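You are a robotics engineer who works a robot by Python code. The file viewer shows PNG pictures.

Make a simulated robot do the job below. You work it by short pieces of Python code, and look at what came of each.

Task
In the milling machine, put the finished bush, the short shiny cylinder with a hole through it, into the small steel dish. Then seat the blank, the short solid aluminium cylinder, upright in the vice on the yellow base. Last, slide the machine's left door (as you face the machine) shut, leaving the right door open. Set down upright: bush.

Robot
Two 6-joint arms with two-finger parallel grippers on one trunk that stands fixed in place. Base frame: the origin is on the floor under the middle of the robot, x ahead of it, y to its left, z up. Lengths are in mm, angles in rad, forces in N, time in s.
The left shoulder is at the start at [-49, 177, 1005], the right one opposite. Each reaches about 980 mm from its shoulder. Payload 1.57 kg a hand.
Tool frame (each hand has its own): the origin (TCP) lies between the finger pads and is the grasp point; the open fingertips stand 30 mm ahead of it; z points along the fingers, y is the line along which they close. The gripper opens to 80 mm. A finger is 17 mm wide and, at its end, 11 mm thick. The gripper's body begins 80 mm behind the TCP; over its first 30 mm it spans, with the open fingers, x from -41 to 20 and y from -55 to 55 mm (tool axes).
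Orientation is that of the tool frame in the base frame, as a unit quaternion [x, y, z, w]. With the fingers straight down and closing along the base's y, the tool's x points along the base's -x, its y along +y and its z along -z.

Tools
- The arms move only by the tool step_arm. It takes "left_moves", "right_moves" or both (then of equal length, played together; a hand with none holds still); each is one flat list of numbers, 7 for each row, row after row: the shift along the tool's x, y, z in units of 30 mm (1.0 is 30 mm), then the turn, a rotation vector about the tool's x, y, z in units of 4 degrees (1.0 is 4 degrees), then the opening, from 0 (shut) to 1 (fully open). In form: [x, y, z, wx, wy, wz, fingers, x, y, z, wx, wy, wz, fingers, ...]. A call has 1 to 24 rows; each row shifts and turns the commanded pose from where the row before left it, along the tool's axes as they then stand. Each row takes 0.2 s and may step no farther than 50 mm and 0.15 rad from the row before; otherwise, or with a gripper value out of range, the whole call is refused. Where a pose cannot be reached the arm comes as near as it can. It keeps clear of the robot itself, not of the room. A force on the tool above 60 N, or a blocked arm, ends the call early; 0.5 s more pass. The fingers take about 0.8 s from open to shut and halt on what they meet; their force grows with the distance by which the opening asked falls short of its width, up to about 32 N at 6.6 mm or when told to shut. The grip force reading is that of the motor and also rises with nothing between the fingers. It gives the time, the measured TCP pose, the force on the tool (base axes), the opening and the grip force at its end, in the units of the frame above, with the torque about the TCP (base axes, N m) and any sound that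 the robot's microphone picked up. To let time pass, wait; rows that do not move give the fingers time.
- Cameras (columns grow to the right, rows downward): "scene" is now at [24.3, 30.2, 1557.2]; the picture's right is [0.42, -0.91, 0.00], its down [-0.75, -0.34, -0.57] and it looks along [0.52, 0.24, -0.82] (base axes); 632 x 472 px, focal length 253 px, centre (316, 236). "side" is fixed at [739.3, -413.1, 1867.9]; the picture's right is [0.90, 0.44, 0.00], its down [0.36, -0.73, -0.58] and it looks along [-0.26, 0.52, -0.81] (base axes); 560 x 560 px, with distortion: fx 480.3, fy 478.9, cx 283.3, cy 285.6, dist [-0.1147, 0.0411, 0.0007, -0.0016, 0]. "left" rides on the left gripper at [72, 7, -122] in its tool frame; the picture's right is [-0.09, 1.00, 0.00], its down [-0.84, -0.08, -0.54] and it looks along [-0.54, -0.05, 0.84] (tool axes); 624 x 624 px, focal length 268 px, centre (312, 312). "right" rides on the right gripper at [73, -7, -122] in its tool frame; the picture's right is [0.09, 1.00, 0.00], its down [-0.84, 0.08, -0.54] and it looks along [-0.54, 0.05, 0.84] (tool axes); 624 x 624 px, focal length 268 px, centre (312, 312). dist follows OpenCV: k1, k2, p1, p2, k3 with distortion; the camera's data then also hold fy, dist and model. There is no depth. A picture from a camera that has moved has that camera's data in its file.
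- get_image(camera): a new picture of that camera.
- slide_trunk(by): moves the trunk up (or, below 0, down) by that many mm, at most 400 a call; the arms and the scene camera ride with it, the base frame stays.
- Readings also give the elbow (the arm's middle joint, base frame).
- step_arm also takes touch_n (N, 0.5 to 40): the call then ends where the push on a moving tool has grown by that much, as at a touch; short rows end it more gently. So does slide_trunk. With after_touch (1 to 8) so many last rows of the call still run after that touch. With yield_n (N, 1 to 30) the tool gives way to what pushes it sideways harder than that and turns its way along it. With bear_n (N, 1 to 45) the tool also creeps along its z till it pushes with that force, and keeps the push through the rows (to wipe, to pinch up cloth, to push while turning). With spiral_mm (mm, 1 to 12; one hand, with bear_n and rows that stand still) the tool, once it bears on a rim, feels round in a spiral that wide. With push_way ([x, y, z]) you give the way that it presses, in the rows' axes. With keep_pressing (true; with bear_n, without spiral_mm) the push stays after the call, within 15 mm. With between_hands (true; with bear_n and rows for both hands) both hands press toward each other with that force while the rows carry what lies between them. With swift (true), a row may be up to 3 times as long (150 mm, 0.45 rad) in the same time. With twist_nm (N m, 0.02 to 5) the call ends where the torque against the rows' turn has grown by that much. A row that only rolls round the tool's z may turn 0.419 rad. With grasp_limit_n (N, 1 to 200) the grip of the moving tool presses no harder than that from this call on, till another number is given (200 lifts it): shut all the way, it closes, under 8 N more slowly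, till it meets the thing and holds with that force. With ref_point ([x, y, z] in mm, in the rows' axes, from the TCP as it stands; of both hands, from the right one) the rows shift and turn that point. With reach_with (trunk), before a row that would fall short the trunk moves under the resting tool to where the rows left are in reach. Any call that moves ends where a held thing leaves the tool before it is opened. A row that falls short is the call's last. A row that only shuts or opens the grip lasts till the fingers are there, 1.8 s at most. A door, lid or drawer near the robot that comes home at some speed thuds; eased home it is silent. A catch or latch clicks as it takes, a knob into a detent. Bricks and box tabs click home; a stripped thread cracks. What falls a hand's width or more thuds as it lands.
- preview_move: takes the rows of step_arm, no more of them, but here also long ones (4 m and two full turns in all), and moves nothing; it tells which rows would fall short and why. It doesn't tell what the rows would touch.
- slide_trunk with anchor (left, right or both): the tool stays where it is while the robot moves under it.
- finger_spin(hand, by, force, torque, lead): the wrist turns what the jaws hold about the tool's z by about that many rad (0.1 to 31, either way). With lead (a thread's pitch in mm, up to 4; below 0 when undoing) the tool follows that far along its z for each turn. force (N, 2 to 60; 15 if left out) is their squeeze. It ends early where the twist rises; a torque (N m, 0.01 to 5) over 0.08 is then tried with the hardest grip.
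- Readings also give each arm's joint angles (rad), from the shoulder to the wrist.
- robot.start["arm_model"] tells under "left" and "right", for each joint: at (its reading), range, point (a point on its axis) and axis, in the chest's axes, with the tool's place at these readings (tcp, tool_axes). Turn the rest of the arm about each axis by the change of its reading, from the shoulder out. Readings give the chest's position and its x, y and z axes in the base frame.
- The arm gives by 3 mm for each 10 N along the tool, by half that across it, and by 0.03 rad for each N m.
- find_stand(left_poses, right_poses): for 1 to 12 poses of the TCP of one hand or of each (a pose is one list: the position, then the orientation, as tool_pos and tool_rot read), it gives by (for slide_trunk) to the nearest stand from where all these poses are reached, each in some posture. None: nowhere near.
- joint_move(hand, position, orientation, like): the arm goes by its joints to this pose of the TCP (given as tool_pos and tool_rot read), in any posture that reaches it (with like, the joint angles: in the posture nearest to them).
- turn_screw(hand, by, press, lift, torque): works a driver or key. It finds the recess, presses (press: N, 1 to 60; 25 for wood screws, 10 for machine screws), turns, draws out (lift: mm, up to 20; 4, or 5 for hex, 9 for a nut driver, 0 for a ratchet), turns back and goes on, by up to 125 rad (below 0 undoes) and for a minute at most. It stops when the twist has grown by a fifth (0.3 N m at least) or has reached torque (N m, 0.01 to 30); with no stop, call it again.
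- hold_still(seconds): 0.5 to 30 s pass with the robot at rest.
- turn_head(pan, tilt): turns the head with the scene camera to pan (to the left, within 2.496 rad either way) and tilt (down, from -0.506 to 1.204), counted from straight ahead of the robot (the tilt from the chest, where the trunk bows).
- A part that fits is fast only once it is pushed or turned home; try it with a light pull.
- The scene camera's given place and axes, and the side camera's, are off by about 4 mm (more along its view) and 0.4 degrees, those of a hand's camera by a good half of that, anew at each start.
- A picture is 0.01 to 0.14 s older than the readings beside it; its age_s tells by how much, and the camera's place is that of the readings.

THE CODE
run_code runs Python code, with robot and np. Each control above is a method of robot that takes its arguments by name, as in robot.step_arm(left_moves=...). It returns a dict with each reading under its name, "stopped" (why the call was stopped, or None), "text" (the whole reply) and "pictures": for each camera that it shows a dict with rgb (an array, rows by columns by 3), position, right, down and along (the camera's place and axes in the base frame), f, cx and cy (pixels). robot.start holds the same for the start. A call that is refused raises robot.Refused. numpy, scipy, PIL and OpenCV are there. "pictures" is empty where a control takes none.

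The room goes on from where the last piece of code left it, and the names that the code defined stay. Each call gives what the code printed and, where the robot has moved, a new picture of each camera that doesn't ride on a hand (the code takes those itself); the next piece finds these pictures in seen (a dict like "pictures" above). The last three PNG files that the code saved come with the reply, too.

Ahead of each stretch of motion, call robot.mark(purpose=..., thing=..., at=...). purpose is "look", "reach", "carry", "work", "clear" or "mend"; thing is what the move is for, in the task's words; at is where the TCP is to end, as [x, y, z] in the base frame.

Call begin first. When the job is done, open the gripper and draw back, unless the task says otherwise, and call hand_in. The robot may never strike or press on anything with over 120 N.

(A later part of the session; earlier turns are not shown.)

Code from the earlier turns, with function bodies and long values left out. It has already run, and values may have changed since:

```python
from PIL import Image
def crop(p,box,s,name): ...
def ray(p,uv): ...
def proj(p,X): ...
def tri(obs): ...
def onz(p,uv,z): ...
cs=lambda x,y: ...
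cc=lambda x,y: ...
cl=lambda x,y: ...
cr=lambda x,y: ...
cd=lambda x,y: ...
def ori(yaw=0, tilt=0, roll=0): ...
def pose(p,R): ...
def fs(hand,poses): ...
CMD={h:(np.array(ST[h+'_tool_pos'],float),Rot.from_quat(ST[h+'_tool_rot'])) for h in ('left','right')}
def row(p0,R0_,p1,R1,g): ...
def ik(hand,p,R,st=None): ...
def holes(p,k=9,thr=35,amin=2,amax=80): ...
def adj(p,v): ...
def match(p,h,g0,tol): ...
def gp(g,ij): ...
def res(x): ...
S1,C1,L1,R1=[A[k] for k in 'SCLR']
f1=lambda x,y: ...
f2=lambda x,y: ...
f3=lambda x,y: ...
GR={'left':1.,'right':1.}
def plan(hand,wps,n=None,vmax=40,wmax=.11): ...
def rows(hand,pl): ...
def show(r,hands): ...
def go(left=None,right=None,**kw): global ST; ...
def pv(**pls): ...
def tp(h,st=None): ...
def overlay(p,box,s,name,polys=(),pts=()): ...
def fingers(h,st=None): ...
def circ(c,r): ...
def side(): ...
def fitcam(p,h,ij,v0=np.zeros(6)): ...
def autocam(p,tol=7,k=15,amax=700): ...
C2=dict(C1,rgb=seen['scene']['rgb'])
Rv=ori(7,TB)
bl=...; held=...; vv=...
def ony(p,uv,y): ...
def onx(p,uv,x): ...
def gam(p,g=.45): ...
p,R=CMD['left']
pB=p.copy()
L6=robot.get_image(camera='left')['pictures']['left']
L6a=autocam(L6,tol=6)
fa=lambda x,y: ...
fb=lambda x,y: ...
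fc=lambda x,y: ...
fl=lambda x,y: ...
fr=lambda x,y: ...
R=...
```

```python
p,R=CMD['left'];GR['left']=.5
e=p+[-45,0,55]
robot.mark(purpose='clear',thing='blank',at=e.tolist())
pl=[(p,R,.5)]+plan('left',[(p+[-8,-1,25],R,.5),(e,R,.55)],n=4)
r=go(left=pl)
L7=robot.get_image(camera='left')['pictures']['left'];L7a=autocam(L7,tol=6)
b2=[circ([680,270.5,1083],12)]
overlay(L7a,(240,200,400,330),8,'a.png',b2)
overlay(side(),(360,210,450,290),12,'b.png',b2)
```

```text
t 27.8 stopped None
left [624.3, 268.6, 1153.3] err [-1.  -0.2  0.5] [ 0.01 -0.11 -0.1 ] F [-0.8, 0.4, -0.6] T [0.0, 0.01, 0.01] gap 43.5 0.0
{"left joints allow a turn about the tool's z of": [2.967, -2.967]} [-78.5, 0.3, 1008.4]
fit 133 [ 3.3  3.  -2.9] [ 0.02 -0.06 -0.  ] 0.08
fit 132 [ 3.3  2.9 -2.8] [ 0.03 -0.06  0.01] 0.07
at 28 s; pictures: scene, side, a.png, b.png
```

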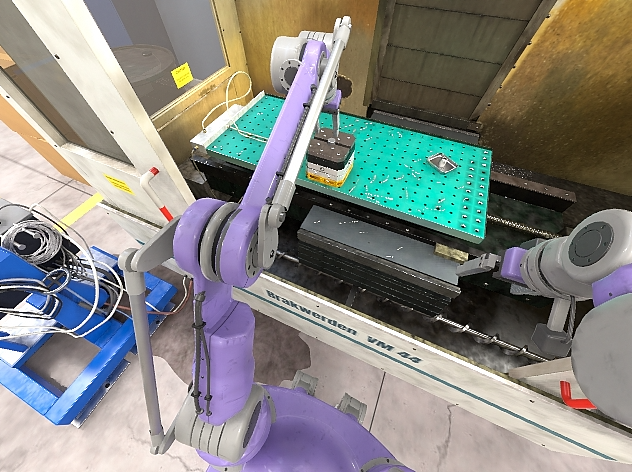

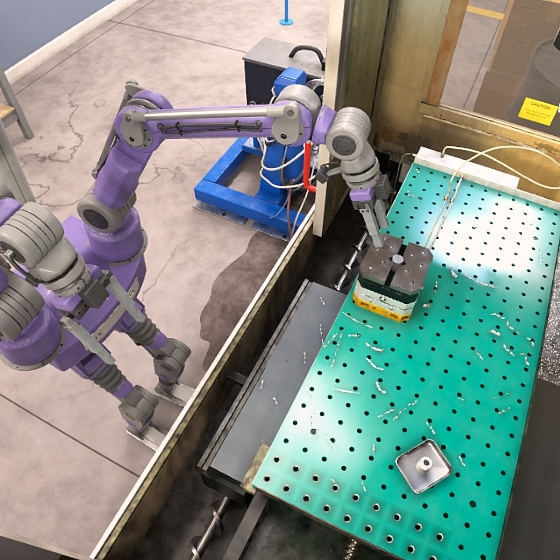

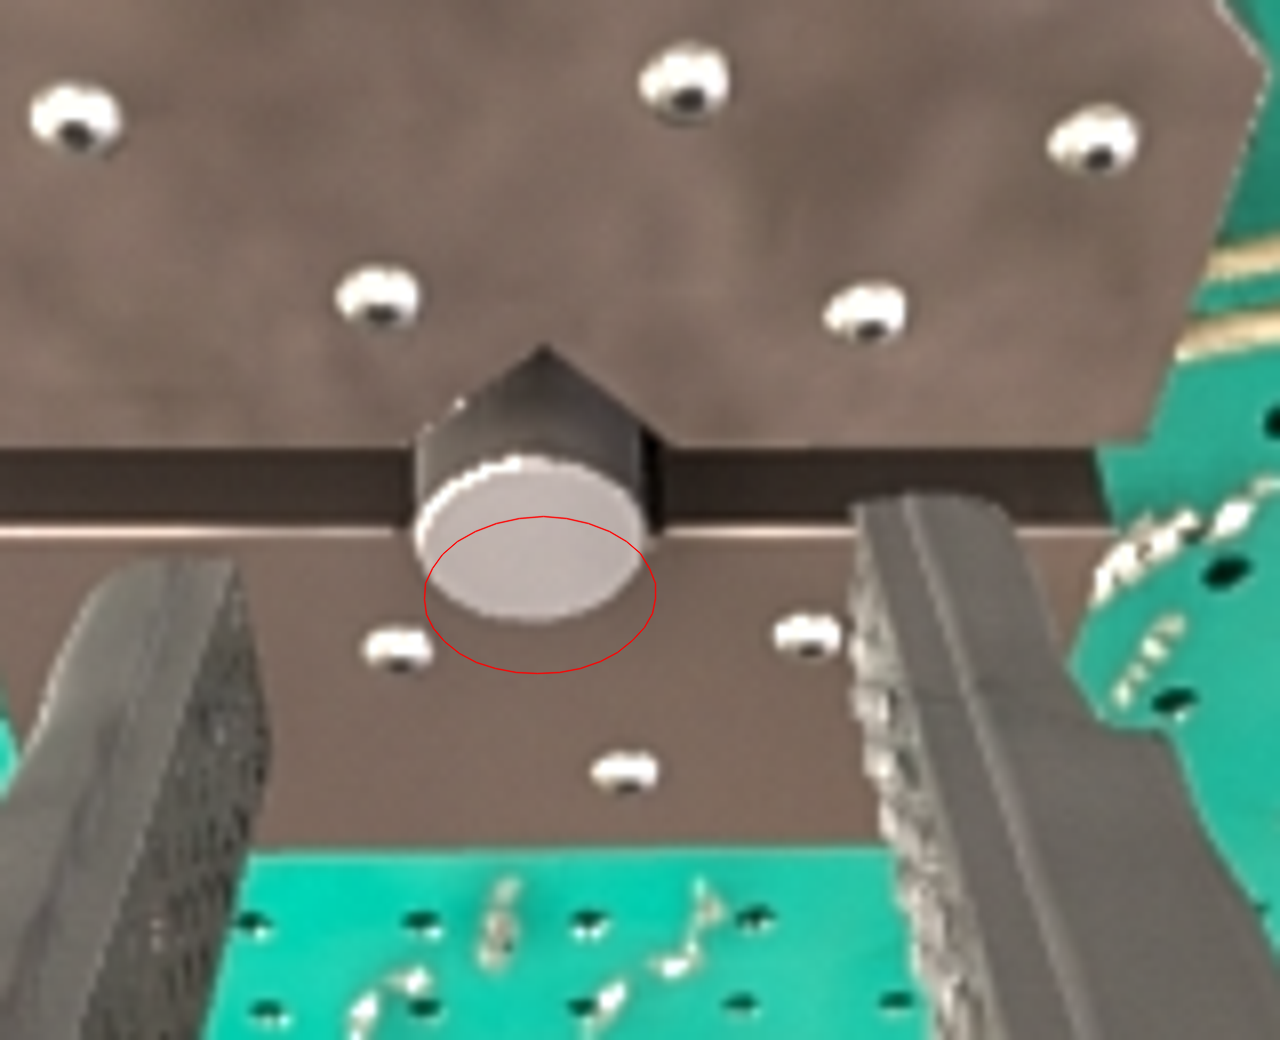

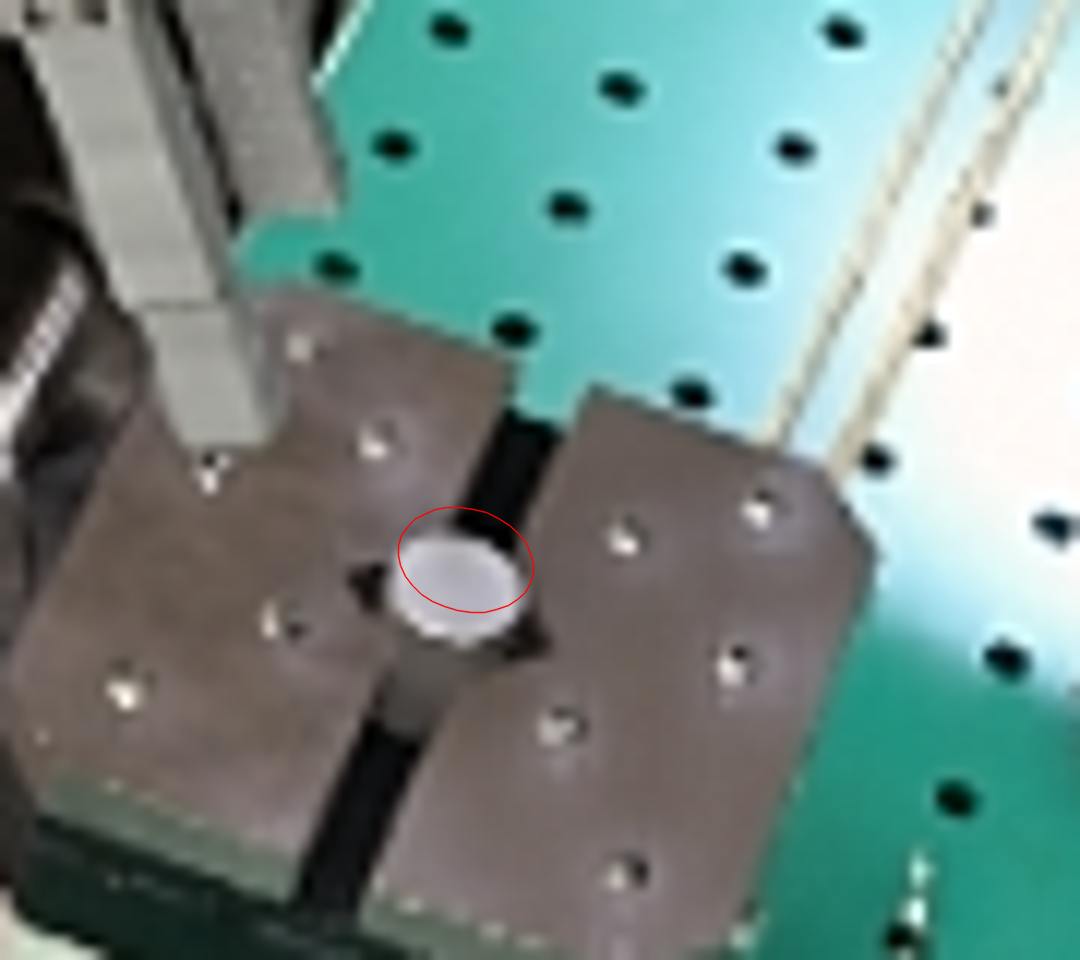

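```python
X,e_=tri([(L7a,(240+531/8,200+541/8)),(S1,(360+457/12,210+587/12))]);print(X,e_)
b2=[circ(X,12),circ(X-[0,0,10],12),circ(X-[0,0,30],12)]
overlay(gam(L7a,.6),(275,230,340,290),16,'a.png',b2)
overlay(gam(side(),.6),(380,240,420,285),22,'b.png',b2)
Rh=ori(0,30);zh=Rh.apply([0,0,1]);gh=np.array([293.5,665.5,1046])-10*zh
plr=plan('left',[([400,400,1165],ori(4,27),.65),([268,560,1150],ori(1,30),.8),(gh-85*zh+[0,-6,0],Rh,.8),(gh-50*zh,Rh,.8)],vmax=42)
print(len(plr));print(np.array([p for p,_,_ in plr]).round())
pv(left=plr)
pv(left=[plr[-1],(gh,Rh,.8)]+[(gh+[0,-d,0],Rh,0) for d in np.arange(30,631,30)])
```

```text
[ 679.9  269.9 1075.3] [[0.2, 0.2], [-0.1, 0.1]]
17
[[ 612.  274. 1154.]
 [ 586.  284. 1157.]
 [ 548.  302. 1160.]
 [ 512.  322. 1162.]
 [ 477.  343. 1164.]
 [ 444.  365. 1165.]
 [ 413.  389. 1165.]
 [ 383.  415. 1165.]
 [ 352.  443. 1163.]
 [ 323.  474. 1160.]
 [ 297.  506. 1157.]
 [ 276.  541. 1153.]
 [ 263.  578. 1148.]
 [ 252.  625. 1141.]
 [ 246.  658. 1130.]
 [ 254.  664. 1112.]
 [ 264.  666. 1098.]]
every row is in reach
left hand would fall short: row 11, 12, 13, 14, 15, 16, 17, 18, 19, 20, 21, 22, 23 (row 11: the arm would meet the robot's body; short by 25.0 mm and 0.0 rad; another posture of the arm reaches the last pose; with reach_with the robot looks for a place from which the rows are in reach)
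at 28 s; pictures: scene, side, a.png, b.png
```

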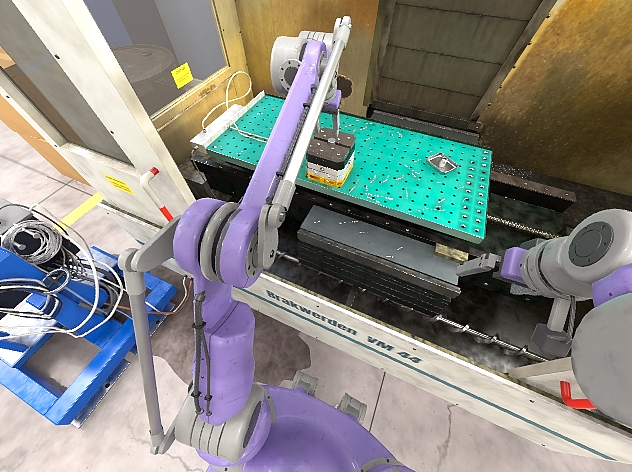

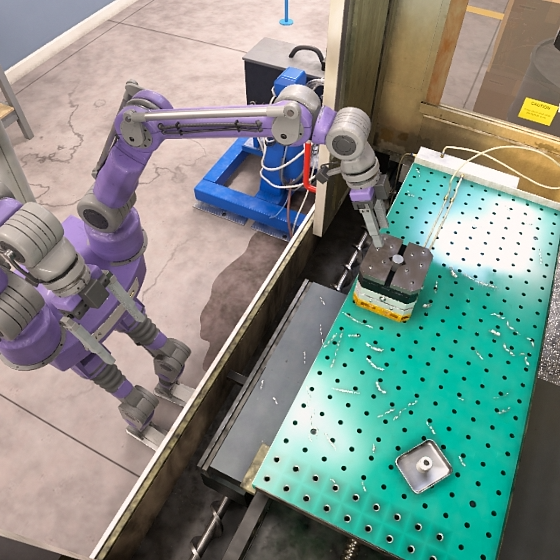

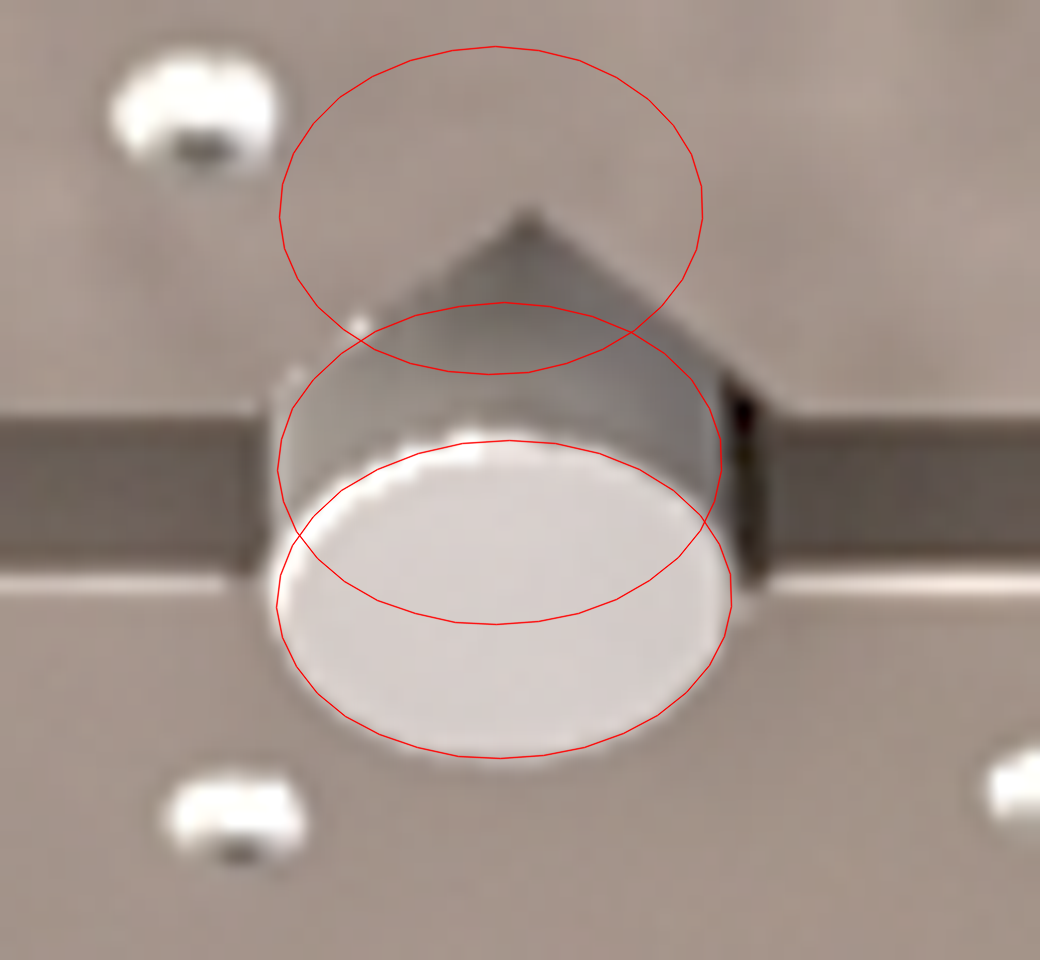

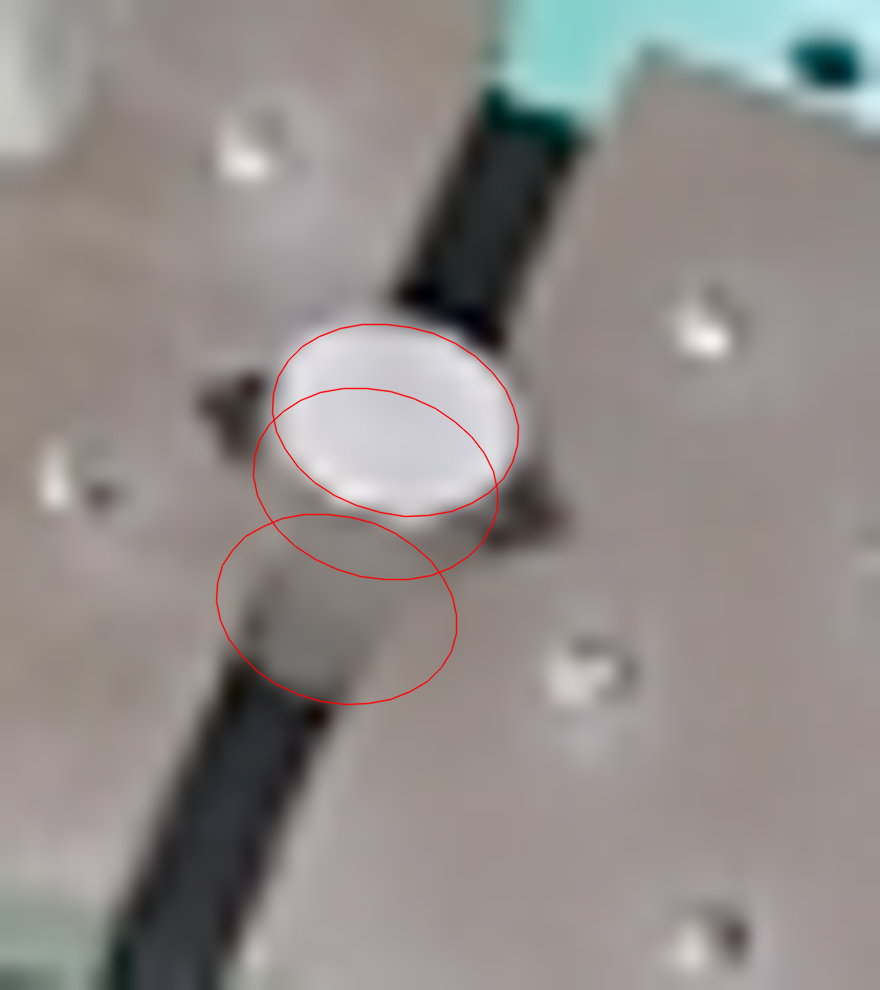

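```python
def pvq(**pls): return robot.preview_move(**{h+'_moves':rows(h,p) for h,p in pls.items()})['text']
for t in (5,10,15,20,25):
  for zz in (1050,1068):
    R=ori(0,t);z=R.apply([0,0,1]);g=np.array([293.5 if zz<1060 else 297,665.5,zz])-12*z
    print(t,zz,pvq(left=[(g-60*z,R,.8),(g,R,.8)]+[(g+[0,-d,0],R,0) for d in np.arange(30,631,30)])[:170],ik('left',g+[0,-280,0],R)['q'])
```

```text
5 1050 every row is in reach [0.635, -0.19, 0.0, 1.635, 0.131, 1.395, -0.647]
5 1068 every row is in reach [0.633, -0.189, 0.0, 1.578, 0.131, 1.395, -0.645]
10 1050 every row is in reach [0.67, -0.235, 0.0, 1.642, 0.194, 1.332, -0.693]
10 1068 every row is in reach [0.668, -0.235, 0.0, 1.584, 0.193, 1.332, -0.691]
15 1050 every row is in reach [0.707, -0.279, 0.0, 1.652, 0.263, 1.275, -0.746]
15 1068 every row is in reach [0.704, -0.279, 0.0, 1.594, 0.263, 1.274, -0.744]
20 1050 every row is in reach [0.745, -0.32, 0.0, 1.666, 0.34, 1.224, -0.805]
20 1068 every row is in reach [0.743, -0.321, 0.0, 1.607, 0.339, 1.223, -0.803]
25 1050 every row is in reach [0.786, -0.357, 0.0, 1.684, 0.424, 1.181, -0.871]
25 1068 every row is in reach [0.783, -0.359, 0.0, 1.625, 0.423, 1.18, -0.868]
at 28 s; pictures: scene, side
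```

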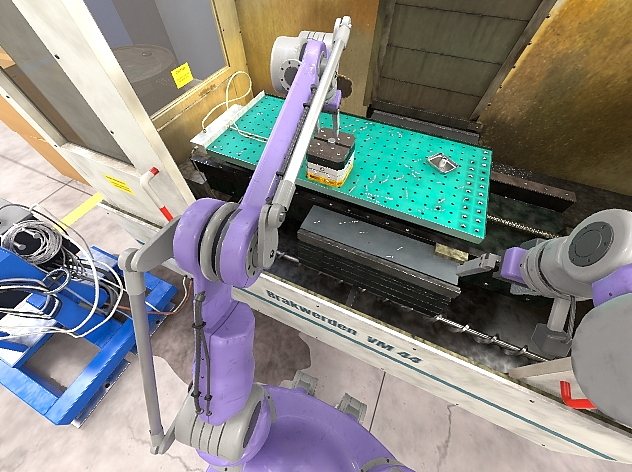

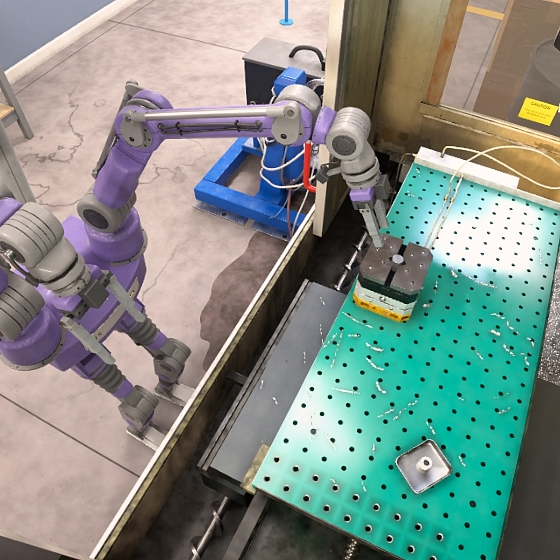

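```python
Rh=ori(0,17);zh=Rh.apply([0,0,1]);gh=np.array([294.5,665,1058])-12*zh
plr=plan('left',[([410,400,1168],ori(4,20),.62),([282,560,1165],ori(1,17),.7),(gh-78*zh+[0,-6,0],Rh,.7),(gh-52*zh,Rh,.7)],vmax=42)
print(len(plr))
if pv(left=plr):
    robot.mark(purpose='reach',thing='left door',at=gh.tolist())
    r=go(left=plr)
    L8=robot.get_image(camera='left')['pictures']['left']
    overlay(L8,(0,0,624,624),2,'a.png',pts=[[293.5,665.5,1073],[294,663,974.5],[346,666,1077.3]])
    overlay(side(),(270,30,370,150),8,'b.png',fingers('left'))
```

```text
16
every row is in reach
t 31.4 stopped None
left [275.3, 664.5, 1117.1] err [-0.5 -0.5 -2.1] [-0.13 -0.14  0.1 ] F [1.4, 0.1, 0.1] T [0.01, -0.01, 0.0] gap 56.6 0.0
{"left joints allow a turn about the tool's z of": [1.745, -4.189]} [-78.5, 0.4, 1008.4]
at 31 s; pictures: scene, side, a.png, b.png
```

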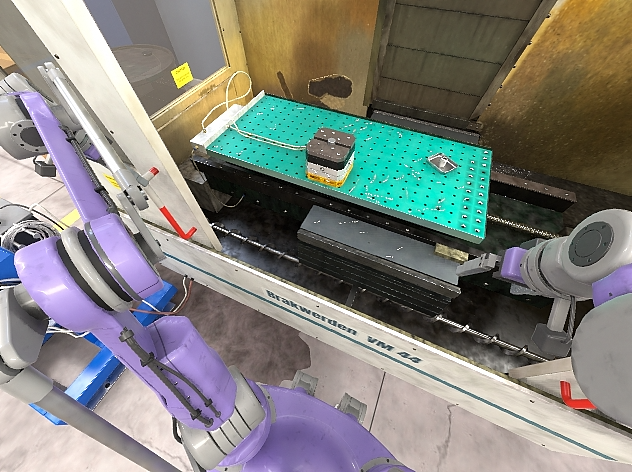

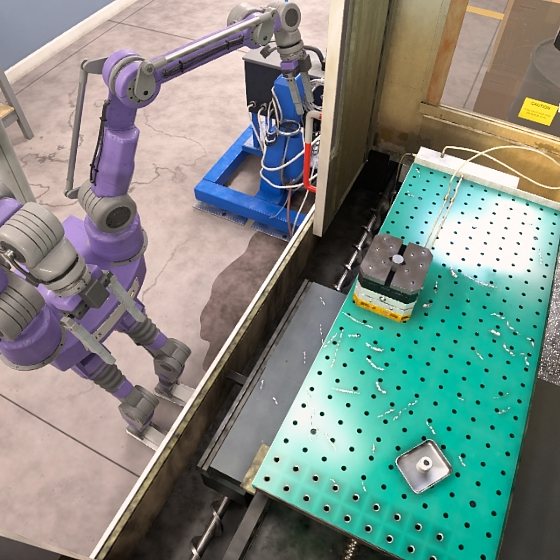

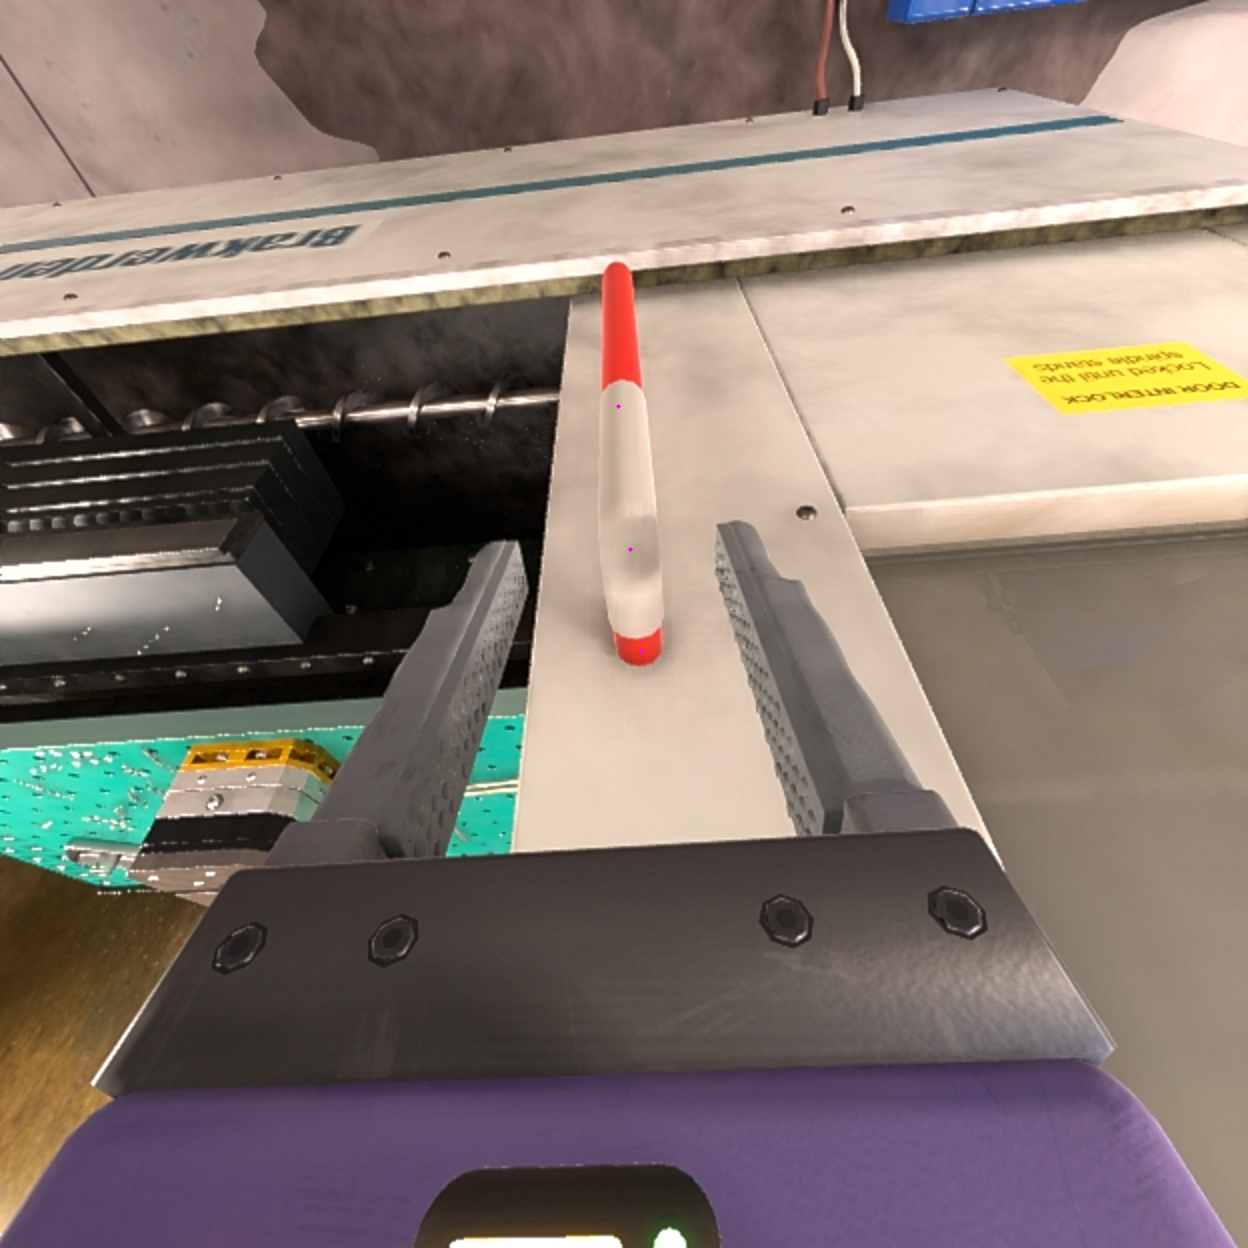

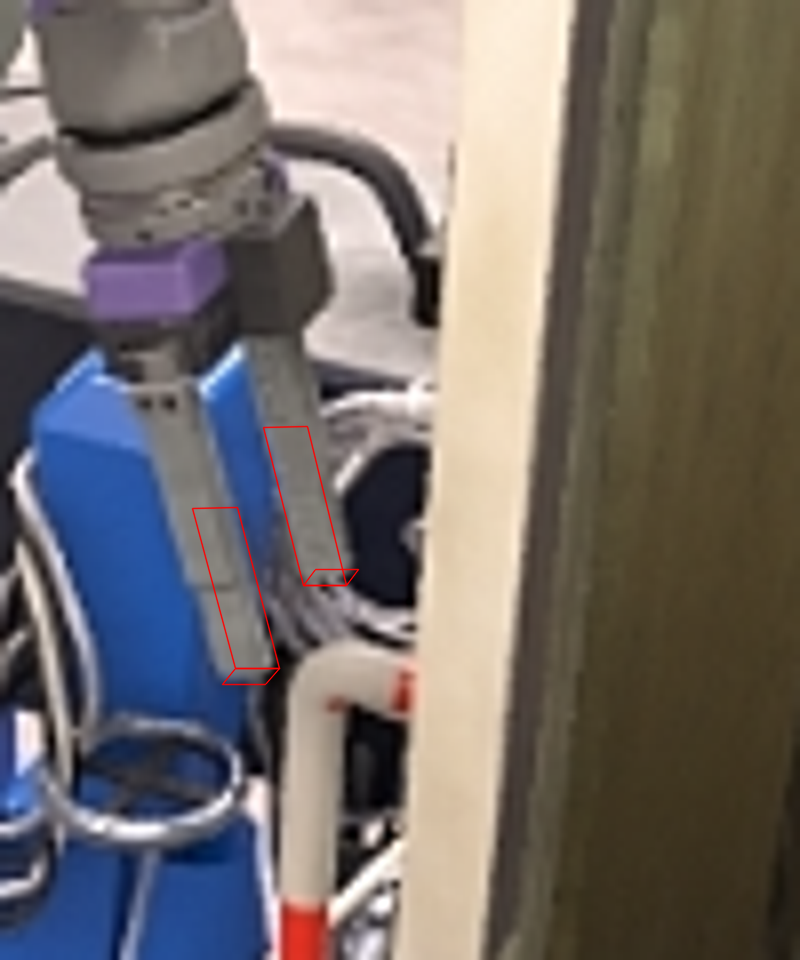

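```python
C3=dict(C1,rgb=seen['scene']['rgb'])
print('way cover L',tri([(C1,cc(415,500)),(S1,(308,280)),(L1,(322,251))]),tri([(C1,cc(350,600)),(S1,(305,279)),(L1,(323,251)),(R1,(1083-624,229))]))
print('way cover R',tri([(S1,(198,463)),(L1,(111,269)),(R1,(829-624,201))]))
print('rib',onx(R1,(964-624,190),400),onx(L1,(243,228),400))
print('text',onx(C3,(266,293),320),onx(C3,(421,361),320))
g3=gh+[0,1.5,0]
pl=plan('left',[(g3,Rh,.6)],n=3);pl+=[(pl[-1][0],Rh,0.)]
r=go(left=pl)
L9=robot.get_image(camera='left')['pictures']['left']
overlay(L9,(112,100,512,440),3,'a.png')
overlay(C3,(130,190,632,472),3,'b.png',pts=[[320,y,702] for y in (62,162,262,-38)])
```

```text
way cover L (array([482.3, 269. , 913.5]), [[-7.7, 12.3], [1.9, -7.7], [-10.1, 20.2]]) (array([464.9, 295.4, 845.3]), [[0.0, 0.7], [1.8, -0.6], [-1.1, 1.4], [1.0, -2.3]])
way cover R (array([ 462.4, -245.8,  844.5]), [[-0.6, 0.6], [-0.2, 0.8], [1.3, -0.7]])
rib [400.          11.03077647 968.63873153] [400.         103.20795276 800.76856501]
text [320.         399.18435905 499.33193593] [ 320.         -266.65912804  533.18177505]
t 33.1 stopped None
left [290.1, 666.2, 1067.9] err [-0.9 -0.3 -1.6] [-0.03 -0.02  0.23] F [0.4, 6.4, 1.8] T [-0.06, 0.02, -0.06] gap 18.9 32.6
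{"left joints allow a turn about the tool's z of": [1.745, -4.014]} [-78.6, 0.7, 1008.4]
at 33 s; pictures: scene, side, a.png, b.png
```

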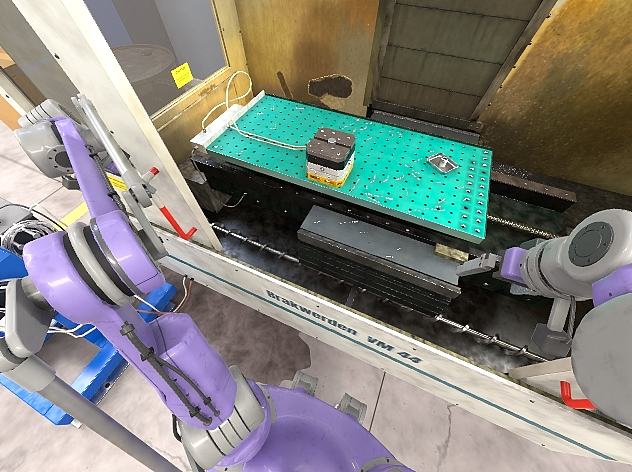

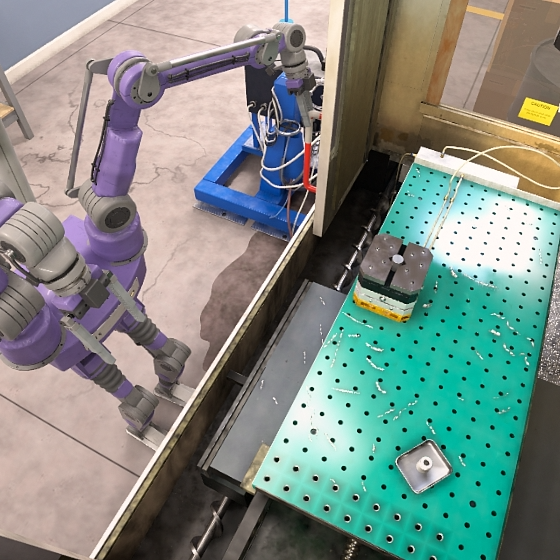

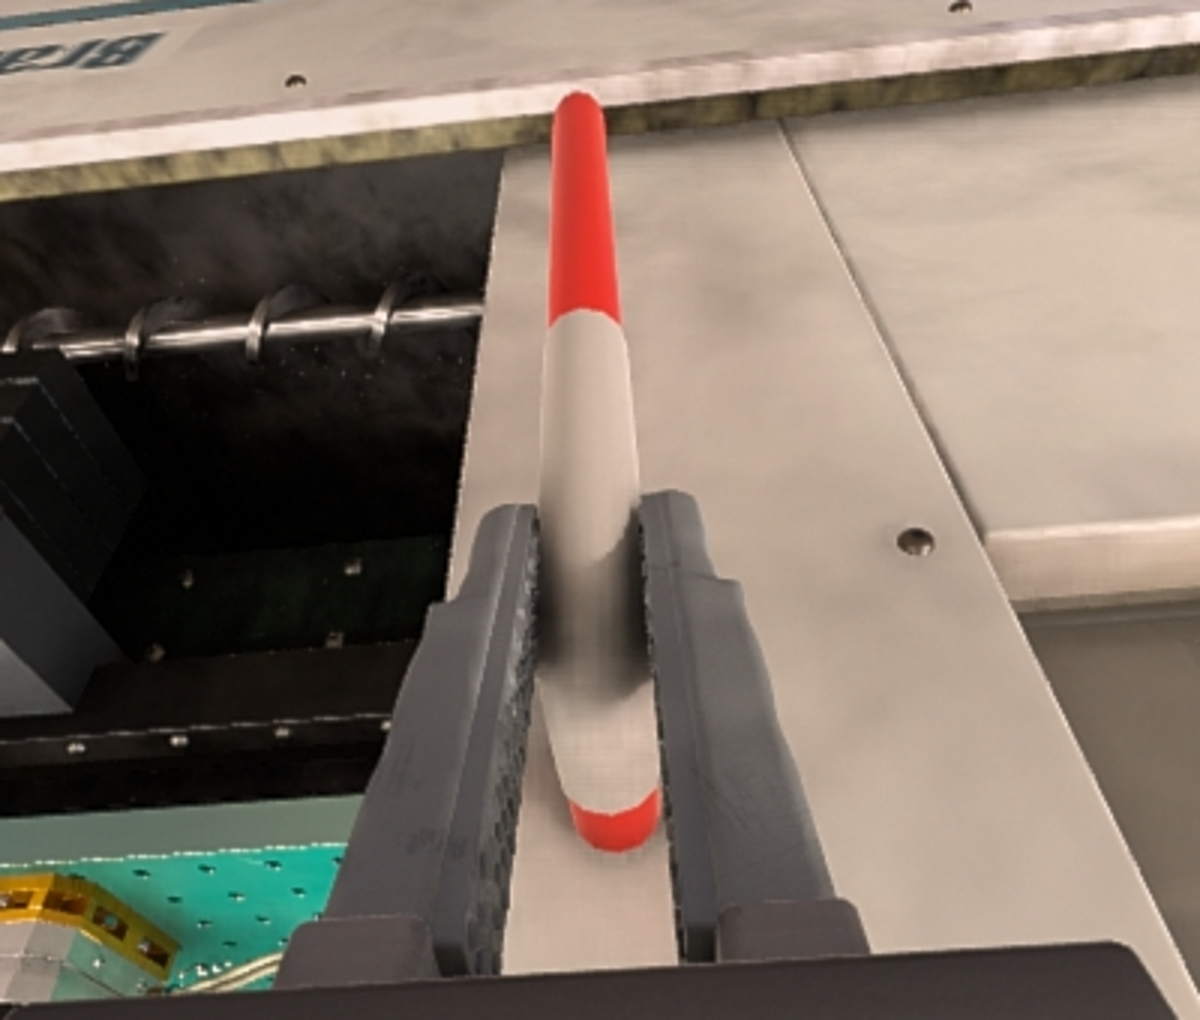

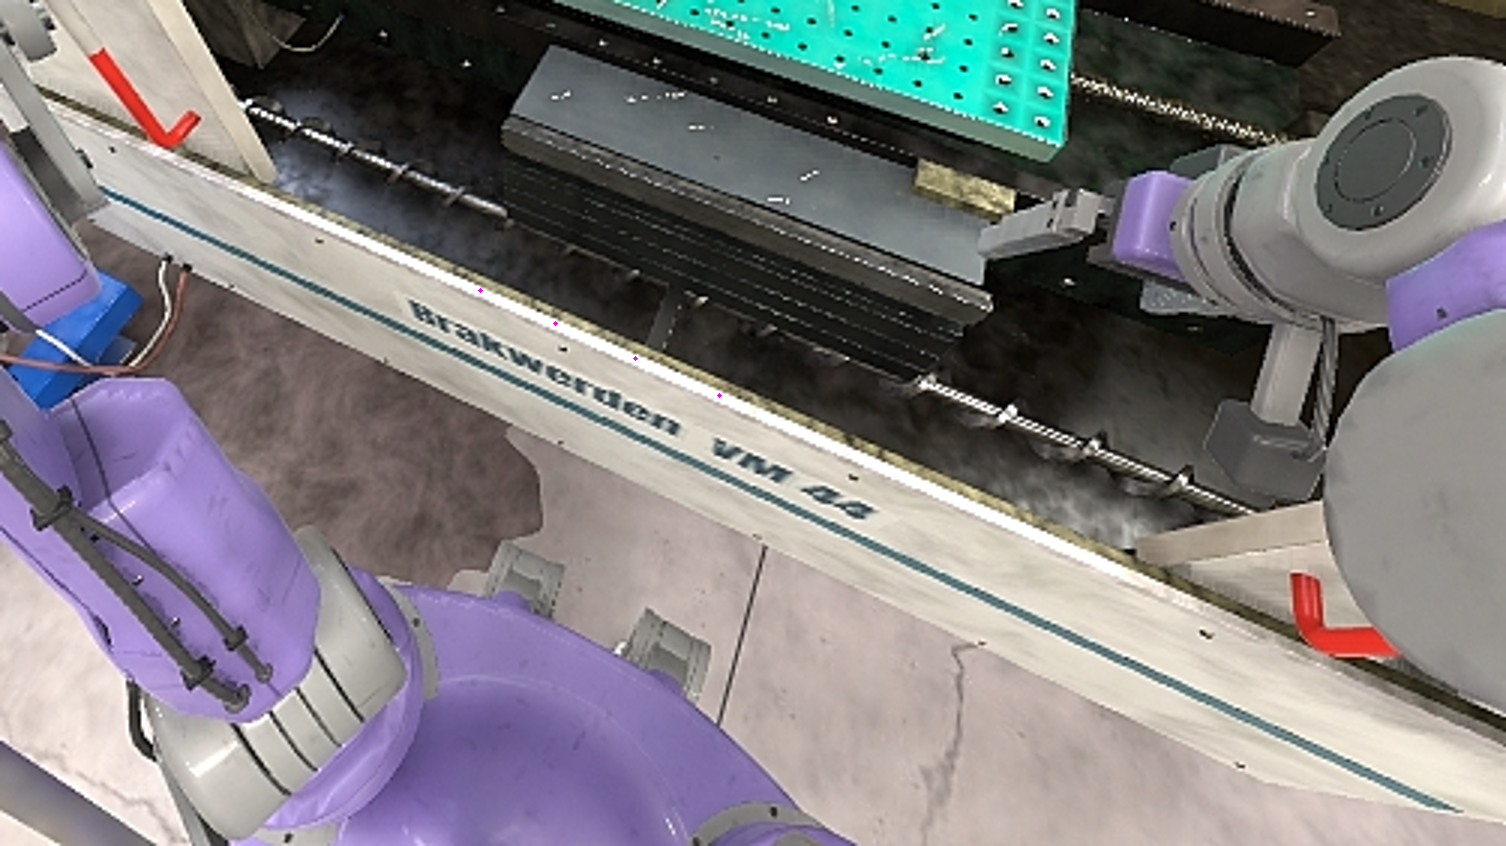

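```python
p,R=CMD['left'];pH=p.copy()
robot.mark(purpose='work',thing='left door',at=(pH+[0,-558,0]).tolist())
r=go(left=[(p+[0,-d,0],R,0.) for d in (3,7,12)],touch_n=35)
if not r['stopped'] and abs(r['left_contact_force'][1])<35:
    p,R=CMD['left']
    st=np.cumsum([5,10,16,22]+[27]*15+[21,15,10,6,4]);print(st[-1])
    r=go(left=[(p+[0,-d,0],R,0.) for d in st],yield_n=10)
print(r['text'])
```

```text
t 34.2 stopped None
left [289.2, 658.0, 1068.6] err [-1.8  3.5 -0.9] [ 0.08 -0.02  0.24] F [-0.5, 10.2, -0.4] T [-0.02, 0.04, 0.02] gap 19.0 32.3
{"left joints allow a turn about the tool's z of": [1.745, -4.014]} [-79.5, 0.3, 1008.5]
514
t 39.5 stopped None
left [288.0, 143.3, 1068.1] err [-3.   2.8 -1.4] [ 0.24 -0.14  0.73] F [-0.4, 12.0, 0.0] T [0.13, -0.02, 0.18] gap 19.0 32.2
{"left joints allow a turn about the tool's z of": [3.142, -2.793]} [-79.4, 0.4, 1008.6]
time: 39.5
left_tool_pos: [288.0, 143.3, 1068.1]
left_tool_rot: [-0.006, 0.989, 0.003, 0.149]
left_contact_force: [-0.4, 12.0, 0.0]
left_wrist_torque: [0.13, -0.02, 0.18]
left_finger_gap: 19.0
left_finger_force: 32.2
left_joint angles: [-0.15, -0.548, 0.0, 1.525, -0.077, 1.147, 0.18]
left_elbow: [-188.4, 203.3, 1321.2]
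right_tool_pos: [311.6, -170.5, 1171.3]
right_tool_rot: [-0.019, 0.982, 0.002, 0.19]
right_contact_force: [-0.7, 0.5, -0.8]
right_wrist_torque: [-0.01, 0.06, 0.0]
right_finger_gap: 79.5
right_finger_force: 0.0
right_joint angles: [-0.009, -0.524, 0.0, 1.227, 0.01, 1.054, -0.035]
right_elbow: [-177.9, -178.9, 1320.9]
left joints allow a turn about the tool's z of: [3.142, -2.793]
trunk travel left (down, up): [-286.0, 42.0]
chest position: [-79.4, 0.4, 1008.6]
chest axes: [[0.9913, -0.0002, -0.1313], [0.0, 1.0, -0.0013], [0.1313, 0.0013, 0.9913]]
head pan, tilt: [0.431, 0.965]
at 39 s; pictures: scene, side
```

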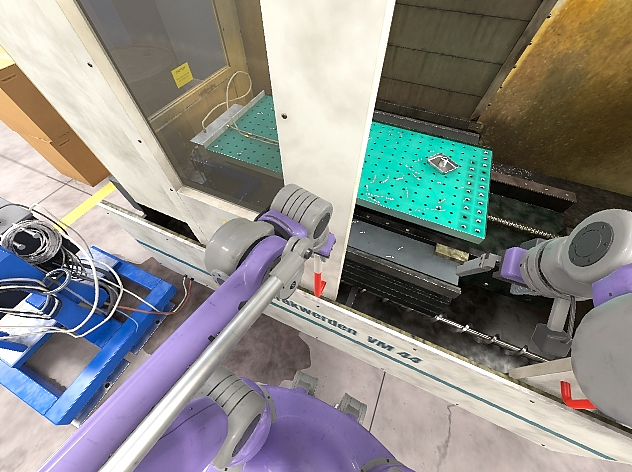

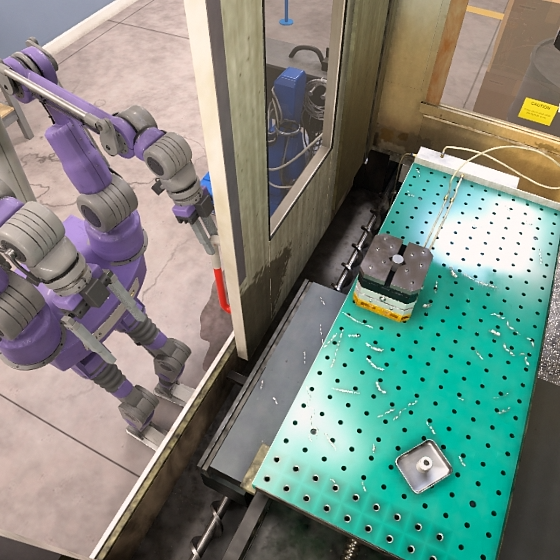

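```python
p,R=CMD['left'];pH2=p.copy()
st=np.cumsum([5]*5+[3.5]*12)
pl=[(p+[0,-d,0],R,0.) for d in st]
if pv(left=pl):
    r=go(left=pl,touch_n=16);print(r['text'])
```

```text
every row is in reach
t 42.3 stopped stopped in row 12 (left hand): the force on the tool changed by as much as was asked; the commanded pose now lies on the row's line, as far along as the tool got
left [289.2, 106.9, 1068.8] err [-1.8 33.4 -0.7] [ 0.24 -0.14  0.73] F [-0.8, 8.1, 1.0] T [-0.15, 0.06, 0.2] gap 19.0 32.5
{"left joints allow a turn about the tool's z of": [3.316, -2.618], 'heard': 'thud', 'stopped in row 12 (left hand)': "the force on the tool changed by as much as was asked; the commanded pose now lies on the row's line, as far along as the tool got"} [-79.5, 0.6, 1008.6]
time: 42.3
left_tool_pos: [289.2, 106.9, 1068.8]
left_tool_rot: [-0.006, 0.989, 0.003, 0.149]
left_contact_force: [-0.8, 8.1, 1.0]
left_wrist_torque: [-0.15, 0.06, 0.2]
left_finger_gap: 19.0
left_finger_force: 32.5
left_joint angles: [-0.3, -0.518, 0.0, 1.541, -0.143, 1.164, 0.34]
left_elbow: [-172.3, 227.8, 1324.2]
right_tool_pos: [311.4, -170.4, 1171.4]
right_tool_rot: [-0.019, 0.982, 0.002, 0.19]
right_contact_force: [-0.5, 0.0, 1.0]
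right_wrist_torque: [0.0, 0.01, 0.01]
right_finger_gap: 79.5
right_finger_force: 0.0
right_joint angles: [-0.007, -0.524, 0.0, 1.227, 0.01, 1.054, -0.037]
right_elbow: [-177.9, -178.9, 1320.9]
left joints allow a turn about the tool's z of: [3.316, -2.618]
trunk travel left (down, up): [-286.0, 42.0]
chest position: [-79.5, 0.6, 1008.6]
chest axes: [[0.9914, -0.0002, -0.1311], [0.0, 1.0, -0.0015], [0.1311, 0.0014, 0.9914]]
head pan, tilt: [0.431, 0.965]
heard: thud
stopped in row 12 (left hand): the force on the tool changed by as much as was asked; the commanded pose now lies on the row's line, as far along as the tool got
at 42 s; pictures: scene, side
```

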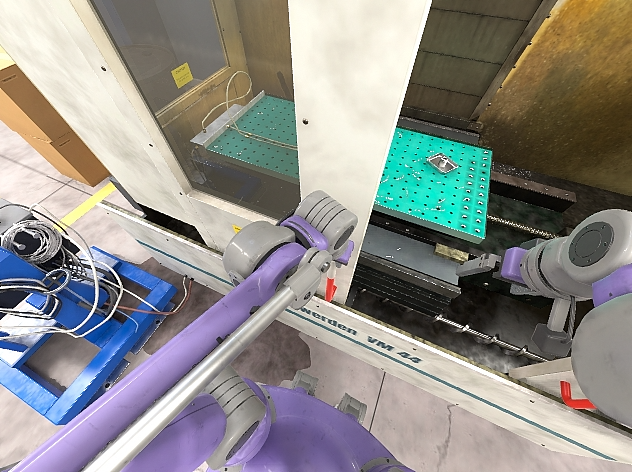

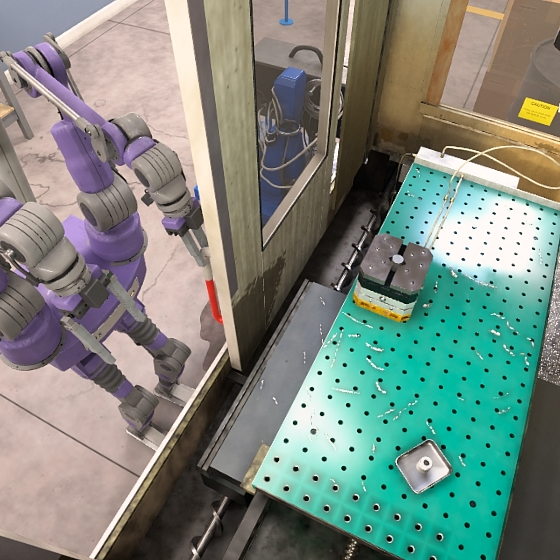

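```python
Sb=side()
p,R=CMD['left'];GR['left']=.6
e=p+[-45,8,125]
pl=[(p,R,.6)]+plan('left',[(p-55*zh,R,.8),(e,R,1.)],n=6)
if pv(left=pl):
    robot.mark(purpose='clear',thing='left door',at=e.tolist())
    r=go(left=pl)
    Sa=side()
    for s_ in (Sb,Sa): print(s_['rgb'][355,234:246,0], s_['rgb'][40,165:180,0])
    print('door edge',onz(S1,(240.5,372),634))
    ims=[np.array(Image.fromarray(s_['rgb']).crop((190,290,290,400)).resize((600,660),Image.BICUBIC)) for s_ in (Sb,Sa)]
    Image.fromarray(np.hstack(ims)).save('a.png')
    overlay(Sa,(330,215,480,505),4,'b.png')
```

```text
every row is in reach
t 45.3 stopped None
left [246.5, 110.9, 1193.0] err [ 2.3 -4.  -0.8] [-0.05  0.   -0.47] F [-1.1, 0.4, 0.0] T [0.01, 0.03, -0.01] gap 77.9 0.0
{"left joints allow a turn about the tool's z of": [3.316, -2.618]} [-79.8, 0.0, 1007.0]
[192 187 188 192 180  86  36  35  33  32  29  26] [211 212 212 212 205 197 228 255 255 255 255 255 255 254 253]
[192 187 188 192 180  88  34  35  34  33  29  27] [211 211 213 212 205 198 228 255 255 254 255 254 255 255 255]
door edge [378.34236107  61.15518024 634.        ]
at 45 s; pictures: scene, side, a.png, b.png
```

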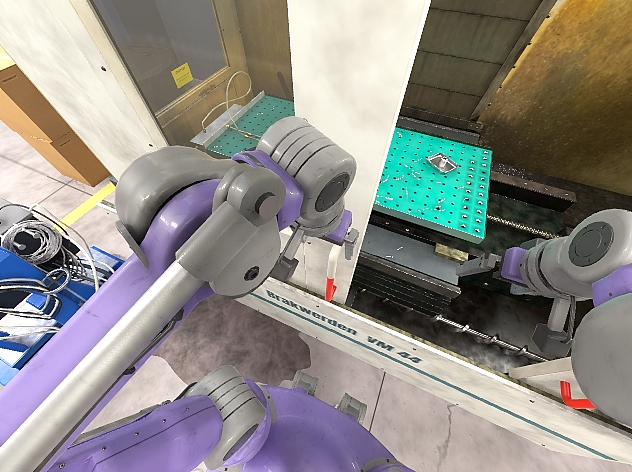

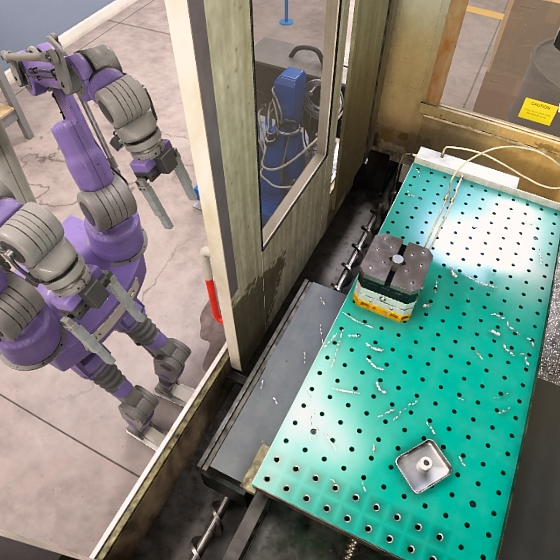

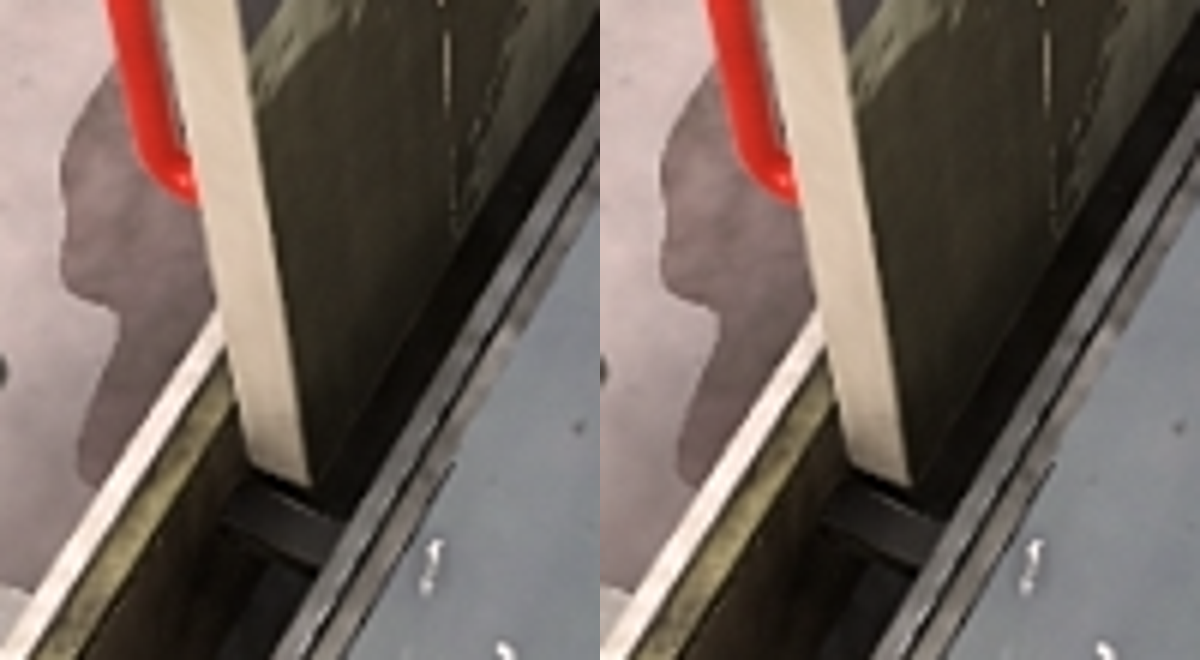

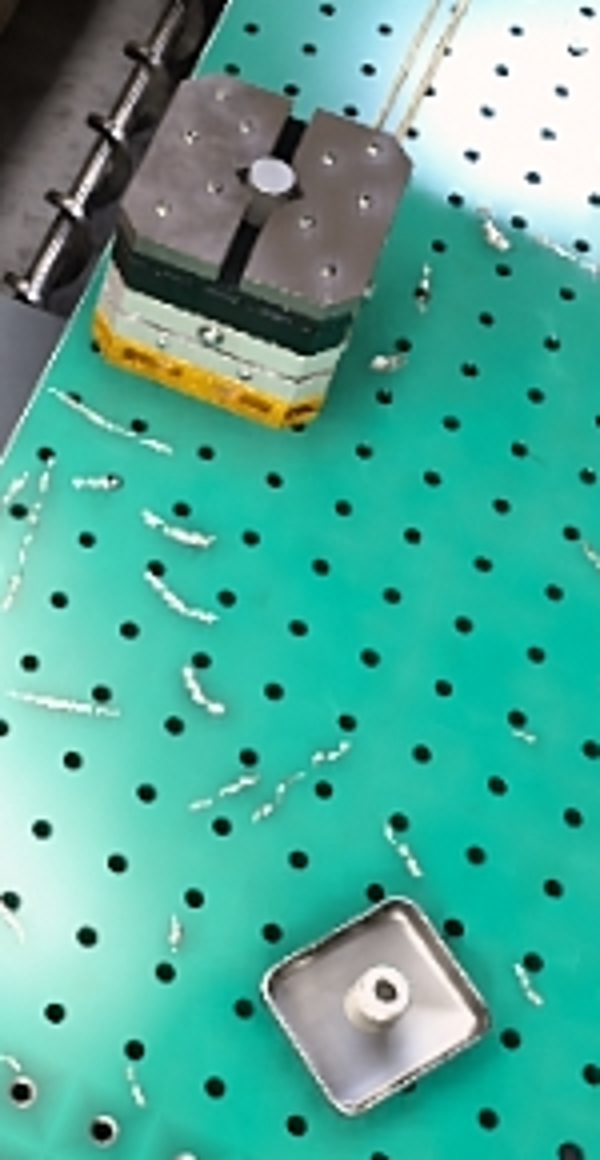

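Request:
hand_in()

```text
Handed in.
```

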